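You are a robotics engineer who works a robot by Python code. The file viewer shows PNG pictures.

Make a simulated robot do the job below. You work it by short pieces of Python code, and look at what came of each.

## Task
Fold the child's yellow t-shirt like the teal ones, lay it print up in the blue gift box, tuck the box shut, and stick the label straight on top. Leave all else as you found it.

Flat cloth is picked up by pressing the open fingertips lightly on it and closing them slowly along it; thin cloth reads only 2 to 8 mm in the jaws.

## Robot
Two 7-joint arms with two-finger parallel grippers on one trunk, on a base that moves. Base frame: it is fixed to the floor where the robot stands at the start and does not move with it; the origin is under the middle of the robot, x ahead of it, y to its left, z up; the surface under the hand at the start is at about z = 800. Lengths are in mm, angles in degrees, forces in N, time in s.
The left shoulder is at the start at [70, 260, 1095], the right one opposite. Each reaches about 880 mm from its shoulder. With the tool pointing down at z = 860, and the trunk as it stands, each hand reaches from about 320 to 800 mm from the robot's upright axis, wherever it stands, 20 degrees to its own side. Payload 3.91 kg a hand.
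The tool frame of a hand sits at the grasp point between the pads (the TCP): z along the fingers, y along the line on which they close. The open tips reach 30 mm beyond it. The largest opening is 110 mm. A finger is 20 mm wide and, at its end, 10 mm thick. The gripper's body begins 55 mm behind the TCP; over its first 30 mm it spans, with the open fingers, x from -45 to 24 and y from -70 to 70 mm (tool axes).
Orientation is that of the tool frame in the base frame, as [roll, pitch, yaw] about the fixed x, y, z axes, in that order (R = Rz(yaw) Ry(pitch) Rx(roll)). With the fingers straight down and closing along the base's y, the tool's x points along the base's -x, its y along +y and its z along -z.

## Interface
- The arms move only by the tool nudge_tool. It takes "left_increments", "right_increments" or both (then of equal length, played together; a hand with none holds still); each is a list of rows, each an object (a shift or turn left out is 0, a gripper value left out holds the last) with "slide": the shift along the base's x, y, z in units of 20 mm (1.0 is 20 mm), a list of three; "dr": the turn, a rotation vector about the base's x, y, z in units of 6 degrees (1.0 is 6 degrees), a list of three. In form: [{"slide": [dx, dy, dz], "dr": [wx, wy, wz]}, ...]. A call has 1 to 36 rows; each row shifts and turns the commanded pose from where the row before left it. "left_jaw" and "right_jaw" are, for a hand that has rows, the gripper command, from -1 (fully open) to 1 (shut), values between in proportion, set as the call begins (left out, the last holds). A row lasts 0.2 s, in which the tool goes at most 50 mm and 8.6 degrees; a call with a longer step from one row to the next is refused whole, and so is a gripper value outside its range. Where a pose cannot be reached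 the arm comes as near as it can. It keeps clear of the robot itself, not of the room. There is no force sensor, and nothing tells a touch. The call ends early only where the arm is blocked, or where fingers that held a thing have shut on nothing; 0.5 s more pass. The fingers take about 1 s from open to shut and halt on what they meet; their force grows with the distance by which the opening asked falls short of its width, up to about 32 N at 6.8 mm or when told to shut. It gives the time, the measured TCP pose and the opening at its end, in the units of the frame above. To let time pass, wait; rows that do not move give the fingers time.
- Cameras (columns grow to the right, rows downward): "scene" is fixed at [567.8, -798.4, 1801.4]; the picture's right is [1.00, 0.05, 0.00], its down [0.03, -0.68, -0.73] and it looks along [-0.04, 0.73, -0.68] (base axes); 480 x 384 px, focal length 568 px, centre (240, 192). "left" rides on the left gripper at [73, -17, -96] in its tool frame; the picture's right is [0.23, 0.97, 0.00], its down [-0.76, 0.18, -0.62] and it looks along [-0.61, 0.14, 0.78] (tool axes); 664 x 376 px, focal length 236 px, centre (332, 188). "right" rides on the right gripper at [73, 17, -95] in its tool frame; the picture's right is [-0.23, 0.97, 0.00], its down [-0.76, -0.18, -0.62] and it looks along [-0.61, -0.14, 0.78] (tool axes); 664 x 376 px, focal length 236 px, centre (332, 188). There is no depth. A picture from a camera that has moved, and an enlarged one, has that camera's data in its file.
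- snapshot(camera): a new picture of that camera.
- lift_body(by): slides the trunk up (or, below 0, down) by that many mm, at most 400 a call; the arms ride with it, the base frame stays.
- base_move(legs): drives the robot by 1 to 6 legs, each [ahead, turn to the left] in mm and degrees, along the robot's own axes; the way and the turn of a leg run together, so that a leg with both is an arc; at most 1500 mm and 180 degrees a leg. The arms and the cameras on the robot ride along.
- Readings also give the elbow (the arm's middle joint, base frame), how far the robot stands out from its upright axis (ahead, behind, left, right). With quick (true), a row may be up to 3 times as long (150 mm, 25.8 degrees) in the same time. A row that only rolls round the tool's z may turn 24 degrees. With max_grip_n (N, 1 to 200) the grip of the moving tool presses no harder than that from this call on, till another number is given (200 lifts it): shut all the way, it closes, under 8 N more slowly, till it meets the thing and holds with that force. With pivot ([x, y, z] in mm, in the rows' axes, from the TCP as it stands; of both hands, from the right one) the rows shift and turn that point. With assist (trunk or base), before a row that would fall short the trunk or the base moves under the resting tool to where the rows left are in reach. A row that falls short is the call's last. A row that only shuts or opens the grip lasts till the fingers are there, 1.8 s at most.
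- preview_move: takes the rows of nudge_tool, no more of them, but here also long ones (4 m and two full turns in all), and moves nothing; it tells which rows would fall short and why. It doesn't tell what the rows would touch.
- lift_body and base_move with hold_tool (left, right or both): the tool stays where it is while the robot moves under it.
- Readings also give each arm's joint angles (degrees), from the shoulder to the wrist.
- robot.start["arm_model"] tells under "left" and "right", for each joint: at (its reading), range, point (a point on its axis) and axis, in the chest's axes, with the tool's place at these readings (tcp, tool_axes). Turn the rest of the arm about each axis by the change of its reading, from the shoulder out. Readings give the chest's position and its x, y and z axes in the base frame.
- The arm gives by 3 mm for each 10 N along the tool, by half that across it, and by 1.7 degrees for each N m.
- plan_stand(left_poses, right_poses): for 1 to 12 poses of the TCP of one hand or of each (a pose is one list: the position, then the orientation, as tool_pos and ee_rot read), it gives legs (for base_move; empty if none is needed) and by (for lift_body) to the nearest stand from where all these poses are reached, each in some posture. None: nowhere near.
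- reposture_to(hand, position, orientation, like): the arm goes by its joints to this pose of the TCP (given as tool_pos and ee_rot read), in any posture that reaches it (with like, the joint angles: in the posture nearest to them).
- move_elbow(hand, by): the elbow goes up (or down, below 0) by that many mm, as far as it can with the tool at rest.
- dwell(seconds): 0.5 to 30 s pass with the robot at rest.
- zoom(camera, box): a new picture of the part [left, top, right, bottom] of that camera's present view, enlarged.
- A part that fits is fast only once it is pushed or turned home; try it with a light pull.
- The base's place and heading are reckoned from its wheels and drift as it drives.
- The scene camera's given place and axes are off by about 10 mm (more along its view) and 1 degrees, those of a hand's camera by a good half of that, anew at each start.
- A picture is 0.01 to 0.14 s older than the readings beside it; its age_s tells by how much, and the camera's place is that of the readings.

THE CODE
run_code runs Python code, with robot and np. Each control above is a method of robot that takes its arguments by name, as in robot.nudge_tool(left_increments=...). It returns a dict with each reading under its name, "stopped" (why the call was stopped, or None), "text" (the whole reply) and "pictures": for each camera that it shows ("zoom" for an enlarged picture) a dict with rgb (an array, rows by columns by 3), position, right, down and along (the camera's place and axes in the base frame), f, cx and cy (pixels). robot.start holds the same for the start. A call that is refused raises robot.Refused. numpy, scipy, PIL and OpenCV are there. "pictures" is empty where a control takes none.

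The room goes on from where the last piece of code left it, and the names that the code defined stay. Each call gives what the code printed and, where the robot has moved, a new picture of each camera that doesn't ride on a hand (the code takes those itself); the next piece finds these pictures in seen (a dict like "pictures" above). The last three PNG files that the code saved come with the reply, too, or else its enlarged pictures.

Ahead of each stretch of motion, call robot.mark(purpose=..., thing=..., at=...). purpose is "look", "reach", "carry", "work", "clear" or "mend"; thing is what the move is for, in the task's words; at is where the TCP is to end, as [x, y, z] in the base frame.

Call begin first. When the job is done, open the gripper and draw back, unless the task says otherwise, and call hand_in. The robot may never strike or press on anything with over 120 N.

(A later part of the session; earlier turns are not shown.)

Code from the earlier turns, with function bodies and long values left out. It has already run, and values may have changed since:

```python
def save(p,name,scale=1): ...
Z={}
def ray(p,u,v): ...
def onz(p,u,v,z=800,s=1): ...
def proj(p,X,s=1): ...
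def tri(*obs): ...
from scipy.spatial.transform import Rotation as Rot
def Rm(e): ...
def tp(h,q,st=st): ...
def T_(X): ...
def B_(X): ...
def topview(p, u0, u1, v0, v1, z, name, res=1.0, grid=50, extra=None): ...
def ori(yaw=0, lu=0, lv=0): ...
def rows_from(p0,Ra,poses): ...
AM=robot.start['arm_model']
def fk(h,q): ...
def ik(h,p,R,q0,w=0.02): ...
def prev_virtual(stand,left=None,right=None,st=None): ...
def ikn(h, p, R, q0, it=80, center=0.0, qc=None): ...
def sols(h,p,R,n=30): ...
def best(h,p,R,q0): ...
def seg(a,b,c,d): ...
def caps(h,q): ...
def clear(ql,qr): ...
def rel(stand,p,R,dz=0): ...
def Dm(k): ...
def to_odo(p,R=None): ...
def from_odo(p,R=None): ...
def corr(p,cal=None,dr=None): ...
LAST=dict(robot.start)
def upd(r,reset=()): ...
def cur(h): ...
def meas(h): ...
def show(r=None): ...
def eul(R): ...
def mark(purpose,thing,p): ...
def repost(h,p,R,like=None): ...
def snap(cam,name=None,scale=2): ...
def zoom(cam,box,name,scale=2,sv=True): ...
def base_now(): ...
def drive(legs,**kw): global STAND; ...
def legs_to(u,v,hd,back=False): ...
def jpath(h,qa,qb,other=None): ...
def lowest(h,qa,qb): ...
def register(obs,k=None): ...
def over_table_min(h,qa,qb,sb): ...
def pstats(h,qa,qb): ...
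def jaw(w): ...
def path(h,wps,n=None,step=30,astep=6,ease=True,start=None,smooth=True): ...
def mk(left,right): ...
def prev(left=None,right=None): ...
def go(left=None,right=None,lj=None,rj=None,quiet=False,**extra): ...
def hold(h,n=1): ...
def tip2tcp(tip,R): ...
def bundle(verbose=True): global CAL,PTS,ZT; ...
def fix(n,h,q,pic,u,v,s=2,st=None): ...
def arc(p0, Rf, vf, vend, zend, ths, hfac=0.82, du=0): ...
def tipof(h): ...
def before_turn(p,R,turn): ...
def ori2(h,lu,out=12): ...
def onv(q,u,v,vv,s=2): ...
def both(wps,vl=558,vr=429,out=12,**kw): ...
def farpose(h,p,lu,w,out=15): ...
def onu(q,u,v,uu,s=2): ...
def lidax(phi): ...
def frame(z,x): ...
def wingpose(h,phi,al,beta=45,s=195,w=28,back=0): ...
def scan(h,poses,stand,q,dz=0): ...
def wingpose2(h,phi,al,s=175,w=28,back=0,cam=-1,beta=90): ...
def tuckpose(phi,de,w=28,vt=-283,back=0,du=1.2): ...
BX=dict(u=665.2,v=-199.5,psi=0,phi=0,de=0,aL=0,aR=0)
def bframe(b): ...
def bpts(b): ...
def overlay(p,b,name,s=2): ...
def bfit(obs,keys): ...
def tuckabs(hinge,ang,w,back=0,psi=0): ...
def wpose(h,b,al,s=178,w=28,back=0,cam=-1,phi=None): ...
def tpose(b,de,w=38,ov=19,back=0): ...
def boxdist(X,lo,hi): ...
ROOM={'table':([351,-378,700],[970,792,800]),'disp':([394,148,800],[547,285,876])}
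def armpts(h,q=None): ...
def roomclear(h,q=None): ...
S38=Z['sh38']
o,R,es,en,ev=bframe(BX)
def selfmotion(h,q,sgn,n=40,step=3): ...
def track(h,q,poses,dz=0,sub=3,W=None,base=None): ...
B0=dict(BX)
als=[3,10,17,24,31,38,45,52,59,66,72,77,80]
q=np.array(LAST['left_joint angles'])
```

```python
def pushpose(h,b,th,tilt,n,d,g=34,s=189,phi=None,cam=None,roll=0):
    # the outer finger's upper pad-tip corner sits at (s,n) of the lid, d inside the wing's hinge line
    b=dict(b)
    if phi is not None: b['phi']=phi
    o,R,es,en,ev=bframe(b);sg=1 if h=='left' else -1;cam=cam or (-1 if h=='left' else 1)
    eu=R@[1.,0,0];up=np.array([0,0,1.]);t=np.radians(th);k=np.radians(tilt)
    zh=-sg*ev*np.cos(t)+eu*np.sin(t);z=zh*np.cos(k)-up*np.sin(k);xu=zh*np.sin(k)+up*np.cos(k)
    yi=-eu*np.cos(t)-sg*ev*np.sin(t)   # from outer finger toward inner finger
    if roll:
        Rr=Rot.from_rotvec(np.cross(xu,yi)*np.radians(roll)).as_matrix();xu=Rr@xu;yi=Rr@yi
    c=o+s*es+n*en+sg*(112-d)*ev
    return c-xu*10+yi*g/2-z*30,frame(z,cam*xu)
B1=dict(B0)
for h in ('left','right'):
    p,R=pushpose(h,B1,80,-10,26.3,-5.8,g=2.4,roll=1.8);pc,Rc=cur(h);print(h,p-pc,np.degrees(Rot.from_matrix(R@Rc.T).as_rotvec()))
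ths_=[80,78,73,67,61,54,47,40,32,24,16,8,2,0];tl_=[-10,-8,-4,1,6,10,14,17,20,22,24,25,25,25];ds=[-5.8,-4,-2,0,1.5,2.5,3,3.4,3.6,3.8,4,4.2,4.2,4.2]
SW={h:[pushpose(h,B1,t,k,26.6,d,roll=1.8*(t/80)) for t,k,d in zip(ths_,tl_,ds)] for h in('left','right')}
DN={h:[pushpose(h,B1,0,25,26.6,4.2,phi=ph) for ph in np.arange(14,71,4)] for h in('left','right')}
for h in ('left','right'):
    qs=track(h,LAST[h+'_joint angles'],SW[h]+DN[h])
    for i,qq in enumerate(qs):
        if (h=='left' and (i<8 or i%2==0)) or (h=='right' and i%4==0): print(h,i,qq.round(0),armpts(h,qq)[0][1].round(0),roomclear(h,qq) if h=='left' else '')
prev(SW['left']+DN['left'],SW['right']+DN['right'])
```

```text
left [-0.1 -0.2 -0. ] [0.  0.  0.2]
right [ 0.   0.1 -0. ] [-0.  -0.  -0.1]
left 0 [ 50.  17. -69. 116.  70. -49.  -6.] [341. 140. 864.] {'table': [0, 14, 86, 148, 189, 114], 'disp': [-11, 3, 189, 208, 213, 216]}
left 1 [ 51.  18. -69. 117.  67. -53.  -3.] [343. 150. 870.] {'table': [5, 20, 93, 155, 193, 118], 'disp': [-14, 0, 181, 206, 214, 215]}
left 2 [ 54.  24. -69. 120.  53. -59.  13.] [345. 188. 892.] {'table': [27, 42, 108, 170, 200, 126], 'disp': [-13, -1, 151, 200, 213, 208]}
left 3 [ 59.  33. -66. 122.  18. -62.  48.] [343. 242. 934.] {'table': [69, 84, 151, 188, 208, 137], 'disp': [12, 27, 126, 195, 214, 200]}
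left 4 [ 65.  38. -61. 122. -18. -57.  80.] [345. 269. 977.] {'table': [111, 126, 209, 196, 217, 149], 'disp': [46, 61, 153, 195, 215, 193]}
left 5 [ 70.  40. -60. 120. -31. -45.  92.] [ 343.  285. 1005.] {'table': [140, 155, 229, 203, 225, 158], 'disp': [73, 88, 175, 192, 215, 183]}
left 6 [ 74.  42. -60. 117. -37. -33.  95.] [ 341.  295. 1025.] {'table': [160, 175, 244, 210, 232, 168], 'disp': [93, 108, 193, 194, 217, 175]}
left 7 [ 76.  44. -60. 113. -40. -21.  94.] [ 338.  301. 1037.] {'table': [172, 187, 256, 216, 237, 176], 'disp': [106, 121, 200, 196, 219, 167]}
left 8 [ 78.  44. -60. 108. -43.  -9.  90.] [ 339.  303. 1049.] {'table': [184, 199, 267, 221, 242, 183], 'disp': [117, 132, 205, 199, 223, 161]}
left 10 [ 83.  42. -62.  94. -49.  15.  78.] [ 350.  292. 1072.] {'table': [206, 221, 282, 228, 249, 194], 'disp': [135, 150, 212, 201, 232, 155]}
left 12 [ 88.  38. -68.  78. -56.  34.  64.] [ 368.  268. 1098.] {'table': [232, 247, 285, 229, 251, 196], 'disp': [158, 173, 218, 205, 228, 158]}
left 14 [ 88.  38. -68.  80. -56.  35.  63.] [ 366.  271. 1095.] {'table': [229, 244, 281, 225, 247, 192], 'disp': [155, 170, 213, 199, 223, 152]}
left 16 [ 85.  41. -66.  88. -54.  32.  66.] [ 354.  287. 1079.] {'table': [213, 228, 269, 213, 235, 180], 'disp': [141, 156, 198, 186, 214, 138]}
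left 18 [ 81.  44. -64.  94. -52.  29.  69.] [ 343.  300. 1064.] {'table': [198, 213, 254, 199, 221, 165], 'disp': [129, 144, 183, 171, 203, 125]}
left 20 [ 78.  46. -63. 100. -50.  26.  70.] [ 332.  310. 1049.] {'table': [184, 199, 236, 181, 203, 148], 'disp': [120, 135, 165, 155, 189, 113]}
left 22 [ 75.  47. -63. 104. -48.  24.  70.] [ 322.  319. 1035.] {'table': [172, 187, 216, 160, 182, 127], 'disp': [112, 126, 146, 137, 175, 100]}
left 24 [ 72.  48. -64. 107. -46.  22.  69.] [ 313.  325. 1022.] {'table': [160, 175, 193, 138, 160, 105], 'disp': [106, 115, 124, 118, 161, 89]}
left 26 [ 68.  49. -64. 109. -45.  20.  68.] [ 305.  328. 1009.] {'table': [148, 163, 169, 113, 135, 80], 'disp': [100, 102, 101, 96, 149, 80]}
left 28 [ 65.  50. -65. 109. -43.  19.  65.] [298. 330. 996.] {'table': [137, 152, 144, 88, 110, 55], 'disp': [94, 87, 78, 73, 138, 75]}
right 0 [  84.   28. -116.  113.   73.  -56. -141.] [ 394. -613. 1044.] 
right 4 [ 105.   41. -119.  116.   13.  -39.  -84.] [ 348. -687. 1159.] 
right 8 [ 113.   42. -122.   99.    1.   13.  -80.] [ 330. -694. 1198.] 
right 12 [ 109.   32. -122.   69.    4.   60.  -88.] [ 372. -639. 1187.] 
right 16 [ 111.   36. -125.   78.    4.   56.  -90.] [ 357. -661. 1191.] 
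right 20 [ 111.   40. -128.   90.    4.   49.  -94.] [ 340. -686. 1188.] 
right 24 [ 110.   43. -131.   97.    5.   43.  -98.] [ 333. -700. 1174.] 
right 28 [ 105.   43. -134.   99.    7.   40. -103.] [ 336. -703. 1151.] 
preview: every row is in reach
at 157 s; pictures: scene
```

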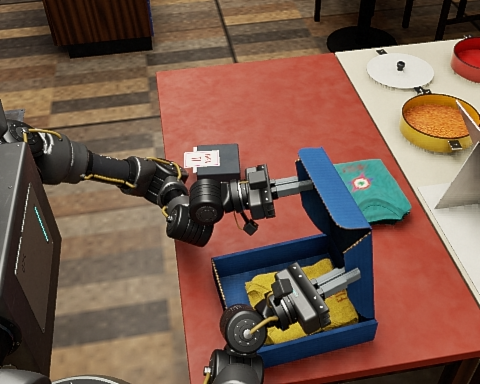

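```python
import inspect
print(BX, B0, B1)
for h in ('left','right'):
    print(h, np.round(cur(h)[0],1), np.round(cur(h)[1],2))
    for p,R in SW[h]: print('  SW',np.round(p,0), np.round(R[:,2],2), np.round(R[:,0],2))
    for p,R in DN[h]: print('  DN',np.round(p,0), np.round(R[:,2],2), np.round(R[:,0],2))
snap('scene','s.png',2); snap('left','l.png',1.5); snap('right','r.png',1.5)
```

```text
{'u': np.float64(710.4357951481072), 'v': np.float64(-197.71165751444204), 'psi': np.float64(6.050669011242198), 'phi': np.float64(9.711825278543005), 'de': np.float64(72.98013570453948), 'aL': np.float64(74.86537312229248), 'aR': np.float64(84.61410381474575)} {'u': 709.2, 'v': -196, 'psi': 4.5, 'phi': 10.2, 'de': np.float64(72.98013570453948), 'aL': np.float64(74.86537312229248), 'aR': np.float64(84.61410381474575)} {'u': 709.2, 'v': -196, 'psi': 4.5, 'phi': 10.2, 'de': np.float64(72.98013570453948), 'aL': np.float64(74.86537312229248), 'aR': np.float64(84.61410381474575)}
left [ 613.1  -81.2 1031.8] [[ 0.2  0.1  1. ]
 [ 0.   1.  -0.1]
 [-1.   0.   0.2]]
  SW [ 611.  -97. 1031.] [ 1.  -0.1  0.2] [ 0.2  0.  -1. ]
  SW [ 610.  -98. 1032.] [ 1.  -0.1  0.1] [ 0.1  0.  -1. ]
  SW [ 609.  -97. 1034.] [ 1.  -0.2  0.1] [ 0.1  0.  -1. ]
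  SW [ 607.  -95. 1037.] [ 0.9 -0.3 -0. ] [-0.  0. -1.]
  SW [ 606.  -93. 1040.] [ 0.9 -0.4 -0.1] [-0.1  0.1 -1. ]
  SW [ 606.  -89. 1042.] [ 0.8 -0.5 -0.2] [-0.1  0.1 -1. ]
  SW [ 606.  -85. 1044.] [ 0.8 -0.6 -0.2] [-0.2  0.2 -1. ]
  SW [ 607.  -82. 1046.] [ 0.7 -0.7 -0.3] [-0.2  0.2 -1. ]
  SW [ 609.  -77. 1047.] [ 0.6 -0.8 -0.3] [-0.2  0.3 -0.9]
  SW [ 611.  -73. 1049.] [ 0.4 -0.8 -0.4] [-0.2  0.3 -0.9]
  SW [ 614.  -69. 1050.] [ 0.3 -0.9 -0.4] [-0.1  0.4 -0.9]
  SW [ 618.  -66. 1050.] [ 0.2 -0.9 -0.4] [-0.1  0.4 -0.9]
  SW [ 621.  -64. 1050.] [ 0.1 -0.9 -0.4] [-0.1  0.4 -0.9]
  SW [ 622.  -63. 1050.] [ 0.1 -0.9 -0.4] [-0.   0.4 -0.9]
  DN [ 610.  -64. 1046.] [ 0.1 -0.9 -0.4] [-0.   0.4 -0.9]
  DN [ 598.  -65. 1041.] [ 0.1 -0.9 -0.4] [-0.   0.4 -0.9]
  DN [ 586.  -66. 1034.] [ 0.1 -0.9 -0.4] [-0.   0.4 -0.9]
  DN [ 575.  -67. 1027.] [ 0.1 -0.9 -0.4] [-0.   0.4 -0.9]
  DN [ 564.  -68. 1019.] [ 0.1 -0.9 -0.4] [-0.   0.4 -0.9]
  DN [ 554.  -69. 1011.] [ 0.1 -0.9 -0.4] [-0.   0.4 -0.9]
  DN [ 544.  -69. 1002.] [ 0.1 -0.9 -0.4] [-0.   0.4 -0.9]
  DN [536. -70. 992.] [ 0.1 -0.9 -0.4] [-0.   0.4 -0.9]
  DN [527. -71. 981.] [ 0.1 -0.9 -0.4] [-0.   0.4 -0.9]
  DN [520. -71. 970.] [ 0.1 -0.9 -0.4] [-0.   0.4 -0.9]
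  DN [513. -72. 959.] [ 0.1 -0.9 -0.4] [-0.   0.4 -0.9]
  DN [507. -72. 947.] [ 0.1 -0.9 -0.4] [-0.   0.4 -0.9]
  DN [503. -73. 934.] [ 0.1 -0.9 -0.4] [-0.   0.4 -0.9]
  DN [498. -73. 922.] [ 0.1 -0.9 -0.4] [-0.   0.4 -0.9]
  DN [495. -73. 909.] [ 0.1 -0.9 -0.4] [-0.   0.4 -0.9]
right [ 632.1 -324.3 1031.8] [[-0.2  0.2  0.9]
 [-0.  -1.   0.2]
 [ 1.   0.   0.2]]
  SW [ 628. -309. 1031.] [0.9 0.2 0.2] [-0.2 -0.   1. ]
  SW [ 627. -308. 1032.] [0.9 0.3 0.1] [-0.1 -0.   1. ]
  SW [ 625. -309. 1034.] [0.9 0.4 0.1] [-0.1  0.   1. ]
  SW [ 624. -311. 1037.] [ 0.9  0.5 -0. ] [0. 0. 1.]
  SW [ 623. -314. 1040.] [ 0.8  0.6 -0.1] [0.1 0.1 1. ]
  SW [ 624. -317. 1042.] [ 0.8  0.6 -0.2] [0.1 0.1 1. ]
  SW [ 625. -321. 1044.] [ 0.7  0.7 -0.2] [0.1 0.2 1. ]
  SW [ 626. -325. 1046.] [ 0.6  0.8 -0.3] [0.2 0.2 1. ]
  SW [ 629. -329. 1047.] [ 0.4  0.8 -0.3] [0.1 0.3 0.9]
  SW [ 632. -333. 1049.] [ 0.3  0.9 -0.4] [0.1 0.4 0.9]
  SW [ 635. -336. 1050.] [ 0.2  0.9 -0.4] [0.1 0.4 0.9]
  SW [ 639. -338. 1050.] [ 0.1  0.9 -0.4] [0.  0.4 0.9]
  SW [ 643. -340. 1050.] [-0.   0.9 -0.4] [-0.   0.4  0.9]
  SW [ 644. -341. 1050.] [-0.1  0.9 -0.4] [-0.   0.4  0.9]
  DN [ 632. -342. 1046.] [-0.1  0.9 -0.4] [-0.   0.4  0.9]
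  DN [ 620. -343. 1041.] [-0.1  0.9 -0.4] [-0.   0.4  0.9]
  DN [ 608. -344. 1034.] [-0.1  0.9 -0.4] [-0.   0.4  0.9]
  DN [ 597. -344. 1027.] [-0.1  0.9 -0.4] [-0.   0.4  0.9]
  DN [ 586. -345. 1019.] [-0.1  0.9 -0.4] [-0.   0.4  0.9]
  DN [ 576. -346. 1011.] [-0.1  0.9 -0.4] [-0.   0.4  0.9]
  DN [ 566. -347. 1002.] [-0.1  0.9 -0.4] [-0.   0.4  0.9]
  DN [ 557. -348.  992.] [-0.1  0.9 -0.4] [-0.   0.4  0.9]
  DN [ 549. -348.  981.] [-0.1  0.9 -0.4] [-0.   0.4  0.9]
  DN [ 542. -349.  970.] [-0.1  0.9 -0.4] [-0.   0.4  0.9]
  DN [ 535. -349.  959.] [-0.1  0.9 -0.4] [-0.   0.4  0.9]
  DN [ 529. -350.  947.] [-0.1  0.9 -0.4] [-0.   0.4  0.9]
  DN [ 524. -350.  934.] [-0.1  0.9 -0.4] [-0.   0.4  0.9]
  DN [ 520. -351.  922.] [-0.1  0.9 -0.4] [-0.   0.4  0.9]
  DN [ 517. -351.  909.] [-0.1  0.9 -0.4] [-0.   0.4  0.9]
at 157 s; pictures: s.png.png, l.png.png, r.png.png
```

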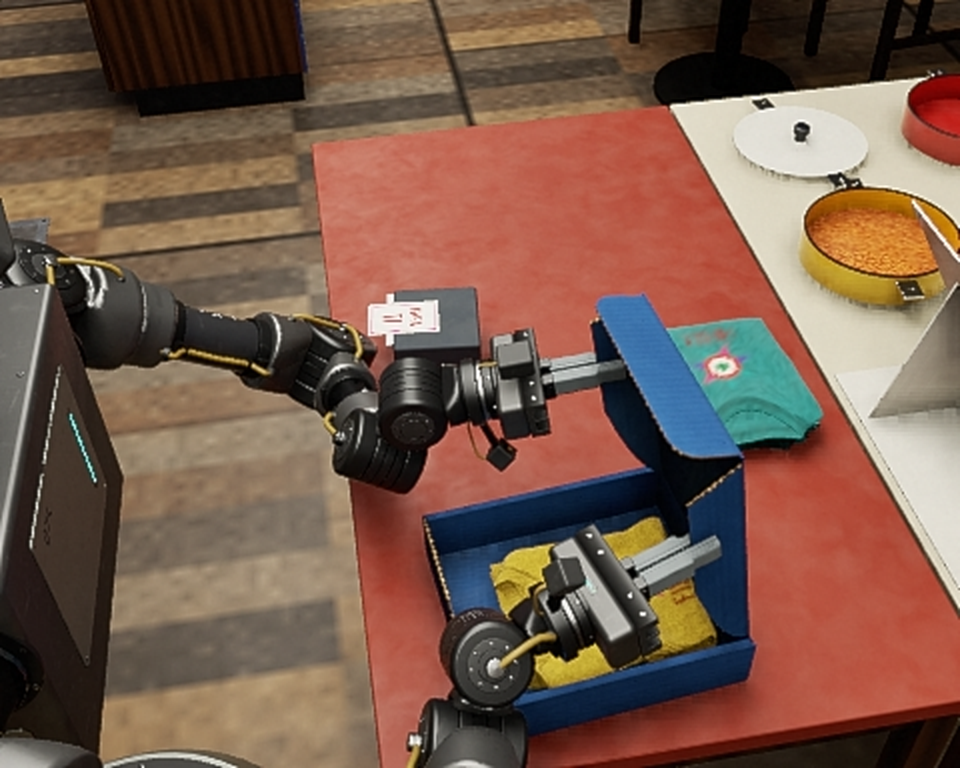

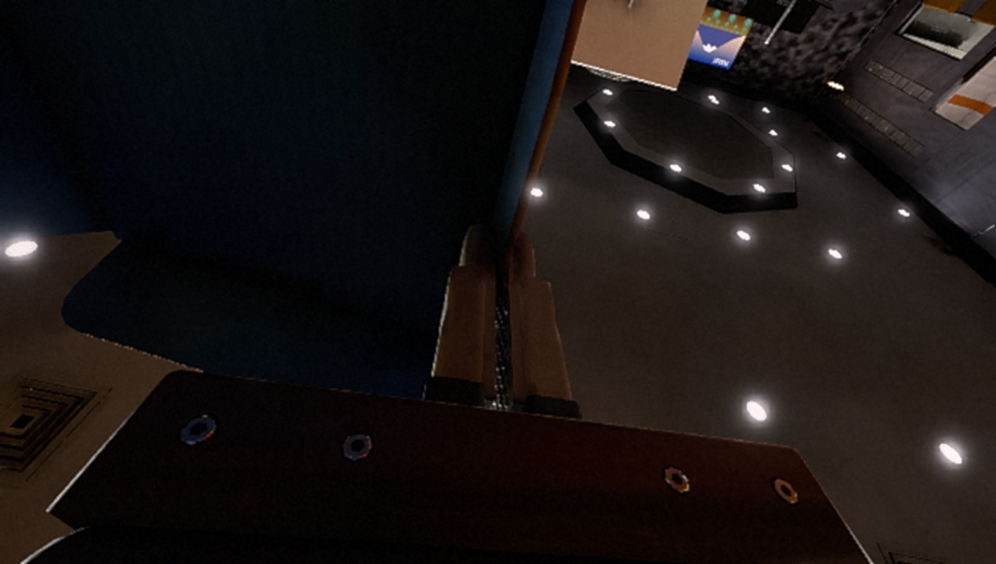

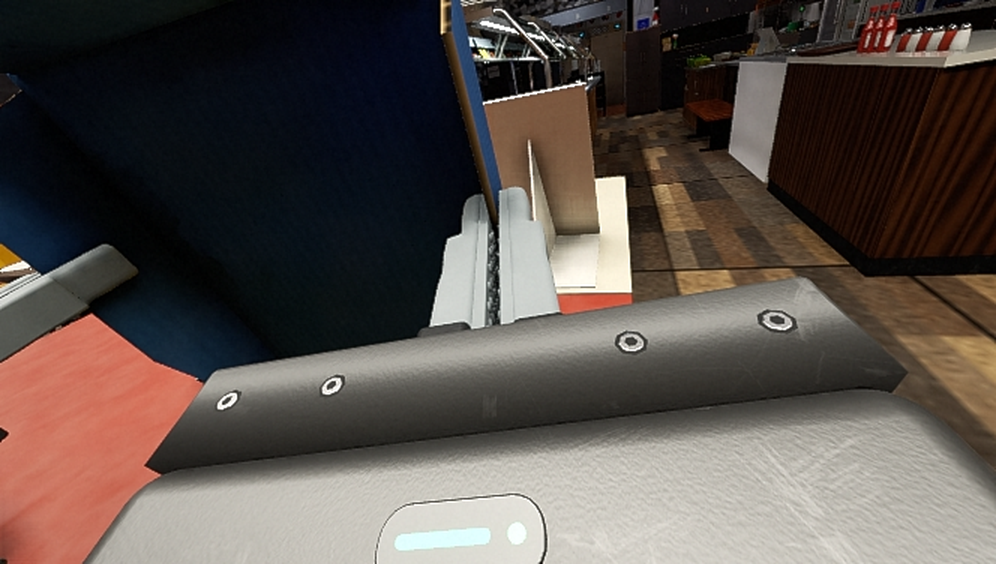

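```python
q0={h:np.array(LAST[h+'_joint angles']) for h in ('left','right')}
def sim(h,poses,dz=0,q=None,pr=True):
    q=q0[h] if q is None else q
    qs=track(h,q,poses,dz=dz);b=base_now();Rs=Rot.from_euler('z',b[2],degrees=True).as_matrix();out=[]
    for i,qq in enumerate(qs):
        d=dz[i] if np.ndim(dz) else dz
        ap=[(a+[0,0,d],c+[0,0,d],r) for a,c,r in armpts(h,qq)]
        cl={n:min(int(boxdist(a+(c-a)*np.linspace(0,1,12)[:,None],lo,hi).min()-r) for a,c,r in ap[:6]) for n,(lo,hi) in ROOM.items()}
        el=Rs@fk(h,qq)[2][3]+[b[0],b[1],LAST['chest position'][2]+d]
        if pr: print(h[0],i,np.round(qq).astype(int).tolist(),np.round(el).astype(int),cl)
    return qs
for h in ('left','right'):
    print(AM[h][0] if False else '')
for dz in (0,60):
    print('dz',dz)
    for h in ('left','right'):
        pre=[cur(h)]*3
        sim(h,pre+SW[h]+DN[h],dz=[dz/3,2*dz/3]+[dz]*(1+len(SW[h])+len(DN[h])))
```

```text
, 19, 67] [ 302  330 1002] {'table': 68, 'disp': 77}
l 31 [65, 50, -65, 109, -43, 19, 65] [298 330 996] {'table': 55, 'disp': 73}
r 0 [85, 31, -117, 113, 70, -55, -137] [ 387 -629 1051] {'table': 103, 'disp': 440}
r 1 [85, 31, -117, 113, 70, -55, -137] [ 387 -629 1051] {'table': 103, 'disp': 440}
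r 2 [85, 31, -117, 113, 70, -55, -137] [ 387 -629 1051] {'table': 103, 'disp': 440}
r 3 [84, 28, -116, 113, 73, -56, -141] [ 394 -613 1044] {'table': 94, 'disp': 425}
r 4 [86, 30, -117, 114, 65, -57, -134] [ 390 -626 1059] {'table': 112, 'disp': 428}
r 5 [92, 35, -118, 116, 46, -55, -115] [ 377 -653 1094] {'table': 155, 'disp': 438}
r 6 [99, 39, -118, 117, 26, -49, -96] [ 361 -675 1131] {'table': 188, 'disp': 451}
r 7 [105, 41, -119, 116, 13, -39, -84] [ 348 -687 1159] {'table': 196, 'disp': 465}
r 8 [109, 42, -120, 114, 7, -26, -80] [ 337 -695 1174] {'table': 203, 'disp': 479}
r 9 [111, 43, -121, 110, 3, -14, -78] [ 330 -699 1186] {'table': 210, 'disp': 494}
r 10 [113, 43, -122, 105, 2, -1, -78] [ 328 -699 1193] {'table': 216, 'disp': 508}
r 11 [113, 42, -122, 99, 1, 13, -80] [ 330 -694 1198] {'table': 221, 'disp': 522}
r 12 [113, 40, -122, 92, 1, 26, -82] [ 337 -685 1199] {'table': 225, 'disp': 530}
r 13 [113, 38, -123, 84, 1, 38, -84] [ 347 -671 1200] {'table': 228, 'disp': 537}
r 14 [111, 35, -123, 76, 2, 51, -86] [ 360 -654 1195] {'table': 230, 'disp': 543}
r 15 [109, 32, -122, 69, 4, 60, -88] [ 372 -639 1187] {'table': 231, 'disp': 546}
r 16 [108, 31, -122, 66, 4, 63, -88] [ 376 -633 1184] {'table': 231, 'disp': 547}
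r 17 [109, 33, -123, 71, 4, 61, -88] [ 369 -643 1187] {'table': 226, 'disp': 544}
r 18 [110, 34, -124, 75, 4, 59, -89] [ 363 -652 1190] {'table': 221, 'disp': 542}
r 19 [111, 36, -125, 78, 4, 56, -90] [ 357 -661 1191] {'table': 215, 'disp': 539}
r 20 [111, 37, -126, 81, 4, 54, -91] [ 352 -668 1191] {'table': 208, 'disp': 537}
r 21 [111, 38, -126, 85, 4, 53, -92] [ 348 -675 1191] {'table': 200, 'disp': 534}
r 22 [111, 39, -127, 87, 4, 51, -93] [ 344 -681 1190] {'table': 192, 'disp': 532}
r 23 [111, 40, -128, 90, 4, 49, -94] [ 340 -686 1188] {'table': 183, 'disp': 529}
r 24 [111, 41, -129, 92, 4, 47, -95] [ 338 -691 1186] {'table': 173, 'disp': 527}
r 25 [111, 42, -130, 94, 5, 46, -96] [ 335 -694 1182] {'table': 163, 'disp': 525}
r 26 [110, 42, -131, 95, 5, 45, -97] [ 334 -697 1179] {'table': 152, 'disp': 523}
r 27 [110, 43, -131, 97, 5, 43, -98] [ 333 -700 1174] {'table': 141, 'disp': 521}
r 28 [109, 43, -132, 98, 5, 42, -100] [ 333 -702 1169] {'table': 129, 'disp': 519}
r 29 [108, 43, -133, 99, 6, 41, -101] [ 334 -703 1164] {'table': 117, 'disp': 518}
r 30 [107, 43, -133, 99, 6, 40, -102] [ 335 -703 1158] {'table': 105, 'disp': 516}
r 31 [105, 43, -134, 99, 7, 40, -103] [ 336 -703 1151] {'table': 92, 'disp': 515}
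dz 60
l 0 [48, 20, -70, 116, 67, -47, 0] [330 164 880] {'table': 17, 'disp': -1}
l 1 [47, 21, -71, 114, 67, -44, 2] [323 167 892] {'table': 31, 'disp': 8}
l 2 [45, 21, -72, 112, 66, -42, 4] [315 170 905] {'table': 46, 'disp': 19}
l 3 [45, 18, -72, 111, 68, -41, 1] [317 151 900] {'table': 40, 'disp': 15}
l 4 [46, 20, -72, 113, 65, -44, 4] [319 161 906] {'table': 45, 'disp': 15}
l 5 [48, 25, -73, 116, 55, -50, 14] [323 194 926] {'table': 63, 'disp': 22}
l 6 [53, 32, -73, 119, 34, -55, 36] [326 238 962] {'table': 99, 'disp': 45}
l 7 [60, 39, -71, 120, 7, -53, 62] [ 328  273 1006] {'table': 142, 'disp': 80}
l 8 [66, 42, -71, 119, -11, -44, 78] [ 328  293 1041] {'table': 158, 'disp': 113}
l 9 [70, 45, -71, 117, -21, -33, 86] [ 327  305 1067] {'table': 168, 'disp': 138}
l 10 [73, 46, -71, 113, -26, -22, 87] [ 326  311 1083] {'table': 176, 'disp': 154}
l 11 [76, 46, -71, 108, -30, -9, 86] [ 328  313 1097] {'table': 183, 'disp': 161}
l 12 [79, 46, -72, 102, -34, 3, 82] [ 332  311 1108] {'table': 188, 'disp': 156}
l 13 [81, 44, -74, 95, -37, 15, 77] [ 341  303 1120] {'table': 194, 'disp': 155}
l 14 [84, 42, -76, 87, -41, 26, 70] [ 352  290 1132] {'table': 196, 'disp': 156}
l 15 [86, 40, -79, 81, -43, 35, 65] [ 361  278 1142] {'table': 196, 'disp': 158}
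l 16 [87, 39, -80, 79, -44, 38, 63] [ 365  273 1146] {'table': 196, 'disp': 159}
l 17 [86, 40, -79, 82, -44, 36, 64] [ 359  281 1140] {'table': 192, 'disp': 152}
l 18 [85, 42, -78, 86, -43, 34, 65] [ 353  289 1134] {'table': 187, 'disp': 145}
l 19 [83, 43, -77, 89, -42, 33, 66] [ 347  296 1128] {'table': 180, 'disp': 138}
l 20 [82, 44, -77, 92, -41, 31, 66] [ 341  303 1122] {'table': 173, 'disp': 132}
l 21 [81, 45, -77, 95, -40, 29, 67] [ 335  308 1116] {'table': 165, 'disp': 125}
l 22 [79, 46, -76, 97, -39, 28, 67] [ 330  313 1110] {'table': 157, 'disp': 119}
l 23 [78, 47, -76, 100, -39, 27, 67] [ 325  317 1104] {'table': 148, 'disp': 113}
l 24 [77, 48, -77, 101, -38, 25, 67] [ 321  321 1098] {'table': 138, 'disp': 107}
l 25 [75, 49, -77, 103, -37, 24, 67] [ 316  324 1092] {'table': 127, 'disp': 100}
l 26 [74, 49, -77, 104, -36, 23, 66] [ 312  326 1086] {'table': 116, 'disp': 94}
l 27 [72, 50, -78, 105, -35, 22, 65] [ 309  328 1079] {'table': 105, 'disp': 89}
l 28 [71, 50, -78, 106, -34, 21, 64] [ 305  330 1073] {'table': 93, 'disp': 84}
l 29 [69, 50, -79, 106, -33, 20, 63] [ 302  330 1067] {'table': 80, 'disp': 80}
l 30 [68, 50, -79, 106, -32, 20, 62] [ 300  330 1060] {'table': 68, 'disp': 77}
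l 31 [67, 50, -80, 106, -31, 19, 60] [ 298  330 1054] {'table': 55, 'disp': 73}
r 0 [83, 30, -117, 112, 72, -53, -138] [ 387 -626 1056] {'table': 102, 'disp': 440}
r 1 [80, 29, -118, 110, 74, -51, -139] [ 386 -622 1062] {'table': 102, 'disp': 440}
r 2 [78, 29, -119, 108, 75, -49, -139] [ 384 -618 1068] {'table': 103, 'disp': 440}
r 3 [77, 26, -118, 108, 78, -50, -143] [ 389 -603 1061] {'table': 96, 'disp': 425}
r 4 [79, 28, -119, 109, 72, -51, -138] [ 388 -614 1074] {'table': 110, 'disp': 428}
r 5 [85, 32, -121, 112, 58, -50, -123] [ 381 -639 1107] {'table': 147, 'disp': 438}
r 6 [92, 36, -123, 114, 40, -46, -107] [ 371 -663 1147] {'table': 188, 'disp': 451}
r 7 [98, 39, -125, 114, 26, -38, -94] [ 360 -678 1181] {'table': 196, 'disp': 465}
r 8 [103, 40, -126, 112, 18, -27, -87] [ 351 -687 1203] {'table': 203, 'disp': 479}
r 9 [106, 41, -127, 109, 13, -15, -83] [ 344 -691 1220] {'table': 210, 'disp': 494}
r 10 [108, 41, -128, 104, 11, -3, -82] [ 342 -691 1230] {'table': 216, 'disp': 508}
r 11 [109, 40, -129, 98, 9, 10, -83] [ 343 -686 1237] {'table': 221, 'disp': 522}
r 12 [109, 39, -129, 92, 9, 23, -84] [ 349 -678 1239] {'table': 225, 'disp': 530}
r 13 [109, 36, -130, 84, 10, 35, -85] [ 359 -665 1239] {'table': 228, 'disp': 537}
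r 14 [107, 33, -129, 76, 11, 48, -86] [ 370 -648 1232] {'table': 230, 'disp': 543}
r 15 [105, 31, -128, 69, 12, 57, -87] [ 380 -635 1222] {'table': 231, 'disp': 546}
r 16 [104, 30, -127, 66, 13, 60, -87] [ 384 -629 1217] {'table': 231, 'disp': 547}
r 17 [105, 32, -129, 70, 13, 58, -88] [ 378 -638 1222] {'table': 226, 'disp': 544}
r 18 [106, 33, -130, 74, 13, 56, -89] [ 373 -646 1225] {'table': 221, 'disp': 542}
r 19 [106, 34, -131, 78, 13, 54, -90] [ 368 -653 1228] {'table': 215, 'disp': 539}
r 20 [107, 35, -132, 81, 13, 52, -91] [ 364 -660 1229] {'table': 208, 'disp': 537}
r 21 [107, 36, -133, 84, 13, 50, -92] [ 360 -665 1229] {'table': 200, 'disp': 534}
r 22 [107, 37, -134, 86, 13, 48, -94] [ 357 -670 1229] {'table': 192, 'disp': 532}
r 23 [107, 38, -135, 88, 13, 47, -95] [ 355 -674 1227] {'table': 183, 'disp': 529}
r 24 [107, 38, -136, 90, 13, 45, -96] [ 353 -678 1225] {'table': 173, 'disp': 527}
r 25 [107, 39, -137, 92, 13, 44, -98] [ 352 -681 1221] {'table': 163, 'disp': 525}
r 26 [106, 39, -138, 93, 14, 43, -99] [ 351 -683 1217] {'table': 152, 'disp': 523}
r 27 [105, 39, -139, 94, 14, 41, -100] [ 351 -684 1212] {'table': 141, 'disp': 521}
r 28 [104, 39, -139, 95, 14, 40, -102] [ 351 -685 1207] {'table': 129, 'disp': 519}
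r 29 [103, 39, -140, 95, 15, 40, -103] [ 352 -685 1200] {'table': 117, 'disp': 518}
r 30 [102, 39, -140, 95, 15, 39, -104] [ 353 -685 1193] {'table': 105, 'disp': 516}
r 31 [100, 39, -140, 95, 16, 38, -105] [ 355 -684 1185] {'table': 92, 'disp': 515}
at 157 s; pictures: none, as the robot has not moved
```

```python
def nof(h,i):
    # recover n, phi of the old plan
    return None
o,R,es,en,ev=bframe(B1)
for h in ('left','right'):
    sg=1 if h=='left' else -1
    for i,(p,Rr) in enumerate(SW[h]+DN[h]):
        if h=='right' and i>1: break
        xu=Rr[:,0]*(-1 if h=='left' else 1); z=Rr[:,2]; yi=Rr[:,1]
        eu=R@[1.,0,0]
        if yi@(-eu-sg*ev)<0: yi=-yi
        c=p+z*30+xu*10-yi*17
        d=c-o; du=d@eu; 
        print(h,i,'r',round(np.hypot(du,d[2]),1),'ang',round(np.degrees(np.arctan2(-du,d[2])),1),'s',round(d@es,1),'n',round(d@en,1),'d',round(112-sg*d@ev,1))
```

```text
left 0 r 190.9 ang 18.2 s 189.0 n 26.6 d -5.8
left 1 r 190.9 ang 18.2 s 189.0 n 26.6 d -4.0
left 2 r 190.9 ang 18.2 s 189.0 n 26.6 d -2.0
left 3 r 190.9 ang 18.2 s 189.0 n 26.6 d 0.0
left 4 r 190.9 ang 18.2 s 189.0 n 26.6 d 1.5
left 5 r 190.9 ang 18.2 s 189.0 n 26.6 d 2.5
left 6 r 190.9 ang 18.2 s 189.0 n 26.6 d 3.0
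left 7 r 190.9 ang 18.2 s 189.0 n 26.6 d 3.4
left 8 r 190.9 ang 18.2 s 189.0 n 26.6 d 3.6
left 9 r 190.9 ang 18.2 s 189.0 n 26.6 d 3.8
left 10 r 190.9 ang 18.2 s 189.0 n 26.6 d 4.0
left 11 r 190.9 ang 18.2 s 189.0 n 26.6 d 4.2
left 12 r 190.9 ang 18.2 s 189.0 n 26.6 d 4.2
left 13 r 190.9 ang 18.2 s 189.0 n 26.6 d 4.2
left 14 r 190.9 ang 22.0 s 186.8 n 39.1 d 4.2
left 15 r 190.9 ang 26.0 s 183.6 n 52.0 d 4.2
left 16 r 190.9 ang 30.0 s 179.6 n 64.7 d 4.2
left 17 r 190.9 ang 34.0 s 174.6 n 77.1 d 4.2
left 18 r 190.9 ang 38.0 s 168.8 n 89.0 d 4.2
left 19 r 190.9 ang 42.0 s 162.2 n 100.6 d 4.2
left 20 r 190.9 ang 46.0 s 154.8 n 111.7 d 4.2
left 21 r 190.9 ang 50.0 s 146.6 n 122.2 d 4.2
left 22 r 190.9 ang 54.0 s 137.7 n 132.1 d 4.2
left 23 r 190.9 ang 58.0 s 128.2 n 141.4 d 4.2
left 24 r 190.9 ang 62.0 s 118.0 n 150.0 d 4.2
left 25 r 190.9 ang 66.0 s 107.2 n 157.9 d 4.2
left 26 r 190.9 ang 70.0 s 96.0 n 165.0 d 4.2
left 27 r 190.9 ang 74.0 s 84.2 n 171.3 d 4.2
left 28 r 190.9 ang 78.0 s 72.1 n 176.7 d 4.2
right 0 r 190.9 ang 18.2 s 189.0 n 26.6 d -5.8
right 1 r 190.9 ang 18.2 s 189.0 n 26.6 d -4.0
at 157 s; pictures: none, as the robot has not moved
```

```python
ths2=[77,73,68,62,56,49,42,35,28,20,12,5,0]
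tl2=[-5.5,-0.5,4,8,12,15,18,20,22,24,25,25,25]
ds2=[-4.5,-2.5,-0.5,1,2,2.7,3.2,3.5,3.8,4,4.2,4.2,4.2]
SW2={h:[pushpose(h,B1,t,k,26.6,d) for t,k,d in zip(ths2,tl2,ds2)] for h in ('left','right')}
print(roomclear('left'))
qs=sim('left',SW2['left'][:5])
print(prev(SW2['left'],SW2['right']))
```

```text
{'table': [5, 20, 87, 149, 191, 116], 'disp': [-8, 2, 167, 191, 199, 198]}
l 0 [51, 19, -68, 118, 65, -57, 0] [345 155 875] {'table': 10, 'disp': -16}
l 1 [54, 24, -67, 121, 49, -65, 16] [348 189 897] {'table': 32, 'disp': -14}
l 2 [56, 30, -56, 122, 2, -67, 56] [341 229 919] {'table': 53, 'disp': 2}
l 3 [59, 32, -47, 122, -34, -60, 85] [347 243 944] {'table': 79, 'disp': 17}
l 4 [64, 35, -46, 120, -47, -49, 96] [352 256 972] {'table': 107, 'disp': 39}
preview: every row is in reach
True
at 157 s; pictures: scene
```

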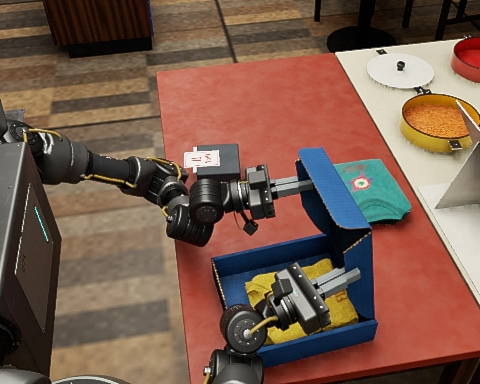

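```python
print(LAST['trunk travel left (down, up)'])
mark('work','box lid wings',SW['left'][-1][0])
r=robot.lift_body(by=70,hold_tool='both');upd(r);print(r['text'][:400]);show(r)
print(roomclear('left'))
q0={h:np.array(LAST[h+'_joint angles']) for h in ('left','right')}
qs=sim('left',SW['left'][:5])
print(prev(SW['left'],SW['right']))
```

```text
[-604.0, 336.0]
time: 158.7
left_tool_pos: [628.7, 49.9, 1031.7]
left_ee_rot: [10.6, 79.6, 17.3]
left_finger_gap: 2.5
left_joint angles: [44.6, 22.1, -73.3, 112.1, 66.4, -40.3, 5.0]
left_elbow: [282.0, 233.0, 912.0]
right_tool_pos: [700.9, -183.4, 1031.6]
right_ee_rot: [9.7, -79.7, -162.7]
right_finger_gap: 2.3
right_joint angles: [76.6, 28.2, -118.5, 107.1, 75.7, -47.9, -139.7]
right_elbow: [521.0, -523.0, 1069.
left at [ 612.3  -81.2 1031.7] err [-0.8 -0.  -0.1] ang 0.3 gap 2.5 q [45, 22, -73, 112, 66, -40, 5]
right at [ 632.8 -324.6 1031.6] err [ 0.6 -0.3 -0.2] ang 0.2 gap 2.3 q [77, 28, -118, 107, 76, -48, -140]
base [ -19.6 -199.6] -0.1 chest z 1163.4 t 158.7
{'table': [54, 69, 93, 147, 189, 114], 'disp': [25, 33, 162, 190, 199, 198]}
l 0 [45, 19, -73, 111, 68, -40, 2] [315 153 908] {'table': 48, 'disp': 19}
l 1 [45, 20, -73, 112, 65, -43, 5] [317 163 913] {'table': 53, 'disp': 20}
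l 2 [48, 25, -74, 115, 55, -49, 15] [320 195 933] {'table': 71, 'disp': 27}
l 3 [53, 32, -74, 118, 36, -54, 35] [324 237 968] {'table': 105, 'disp': 50}
l 4 [59, 39, -73, 120, 10, -52, 60] [ 326  272 1011] {'table': 147, 'disp': 86}
preview: every row is in reach
True
at 159 s; pictures: scene
```

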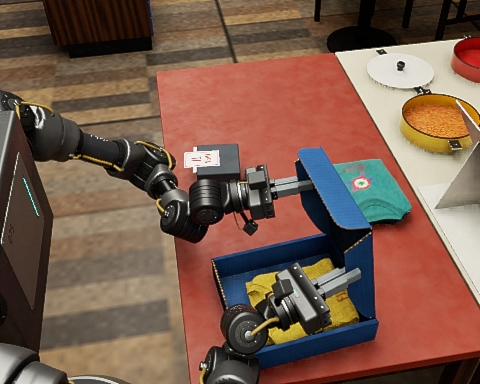

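```python
r=go(SW['left'],SW['right'],34,34)
S40=snap('scene'); 
zoom('scene',[190,120,410,330],'s40',2); snap('left','l40',1.5); snap('right','r40',1.5)
```

```text
left at [ 620.7  -60.3 1051.8] err [-1.1  3.   1.4] ang 0.5 gap 34.0 q [87, 40, -80, 80, -44, 38, 63]
right at [ 643.8 -343.7 1050.2] err [ 0.1 -2.9 -0.2] ang 0.8 gap 34.2 q [102, 31, -123, 68, 5, 59, -93]
base [ -19.6 -199.6] -0.1 chest z 1163.5 t 162.0
at 162 s; pictures: scene, s40.png, l40.png, r40.png
```

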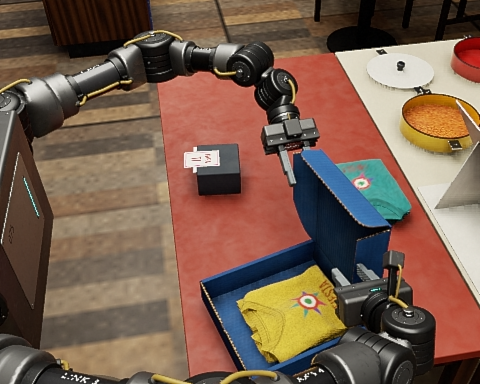

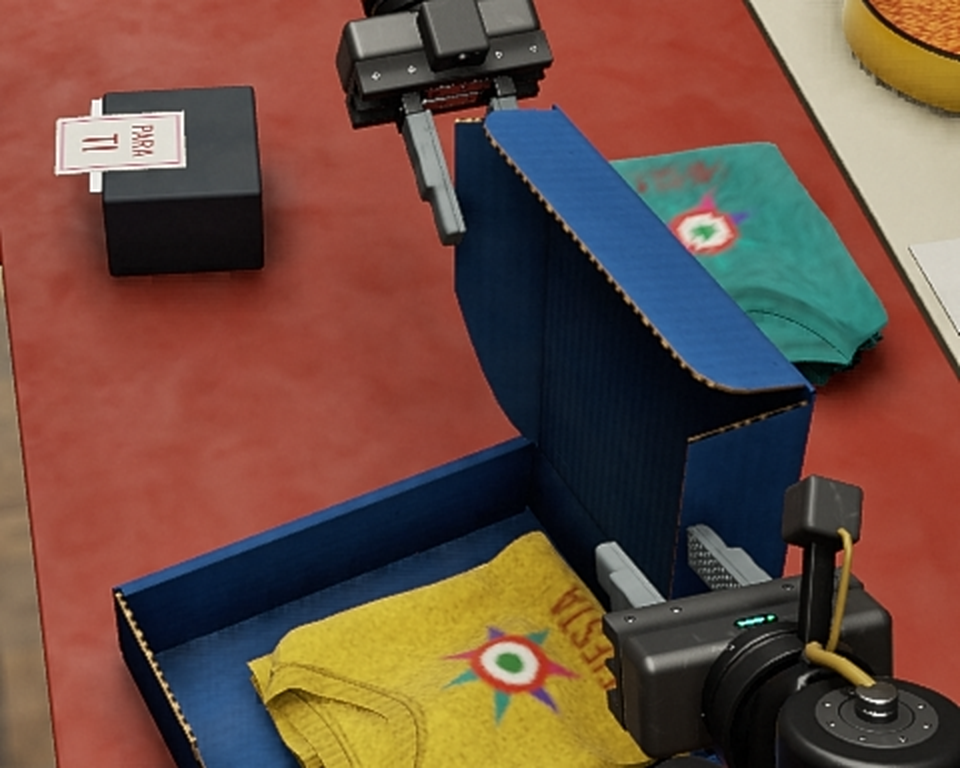

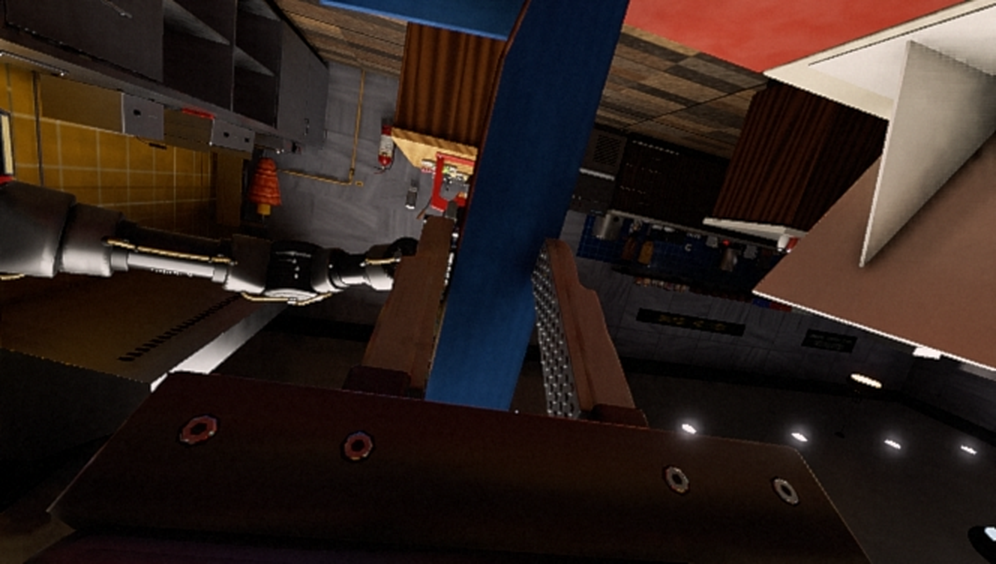

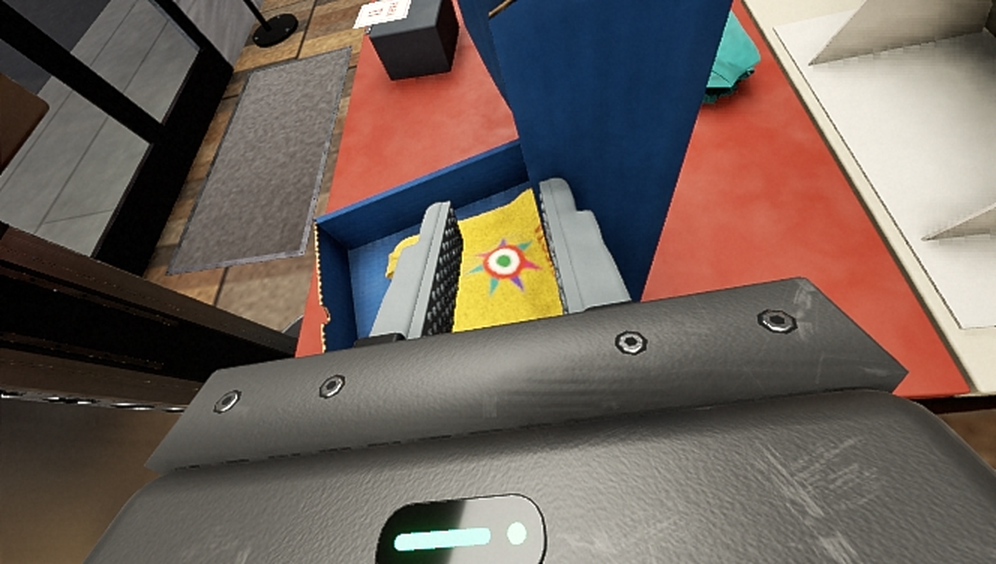

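```python
zoom('scene',[190,225,330,384],'s41',3); zoom('scene',[280,135,400,290],'s42',3); zoom('right',[190,0,520,240],'r41',2)
print(Z['s41']['rgb'].shape,Z['s42']['rgb'].shape,Z['r41']['rgb'].shape)
```

```text
(384, 480, 3) (384, 480, 3) (376, 664, 3)
at 162 s; pictures: s41.png, s42.png, r41.png
```

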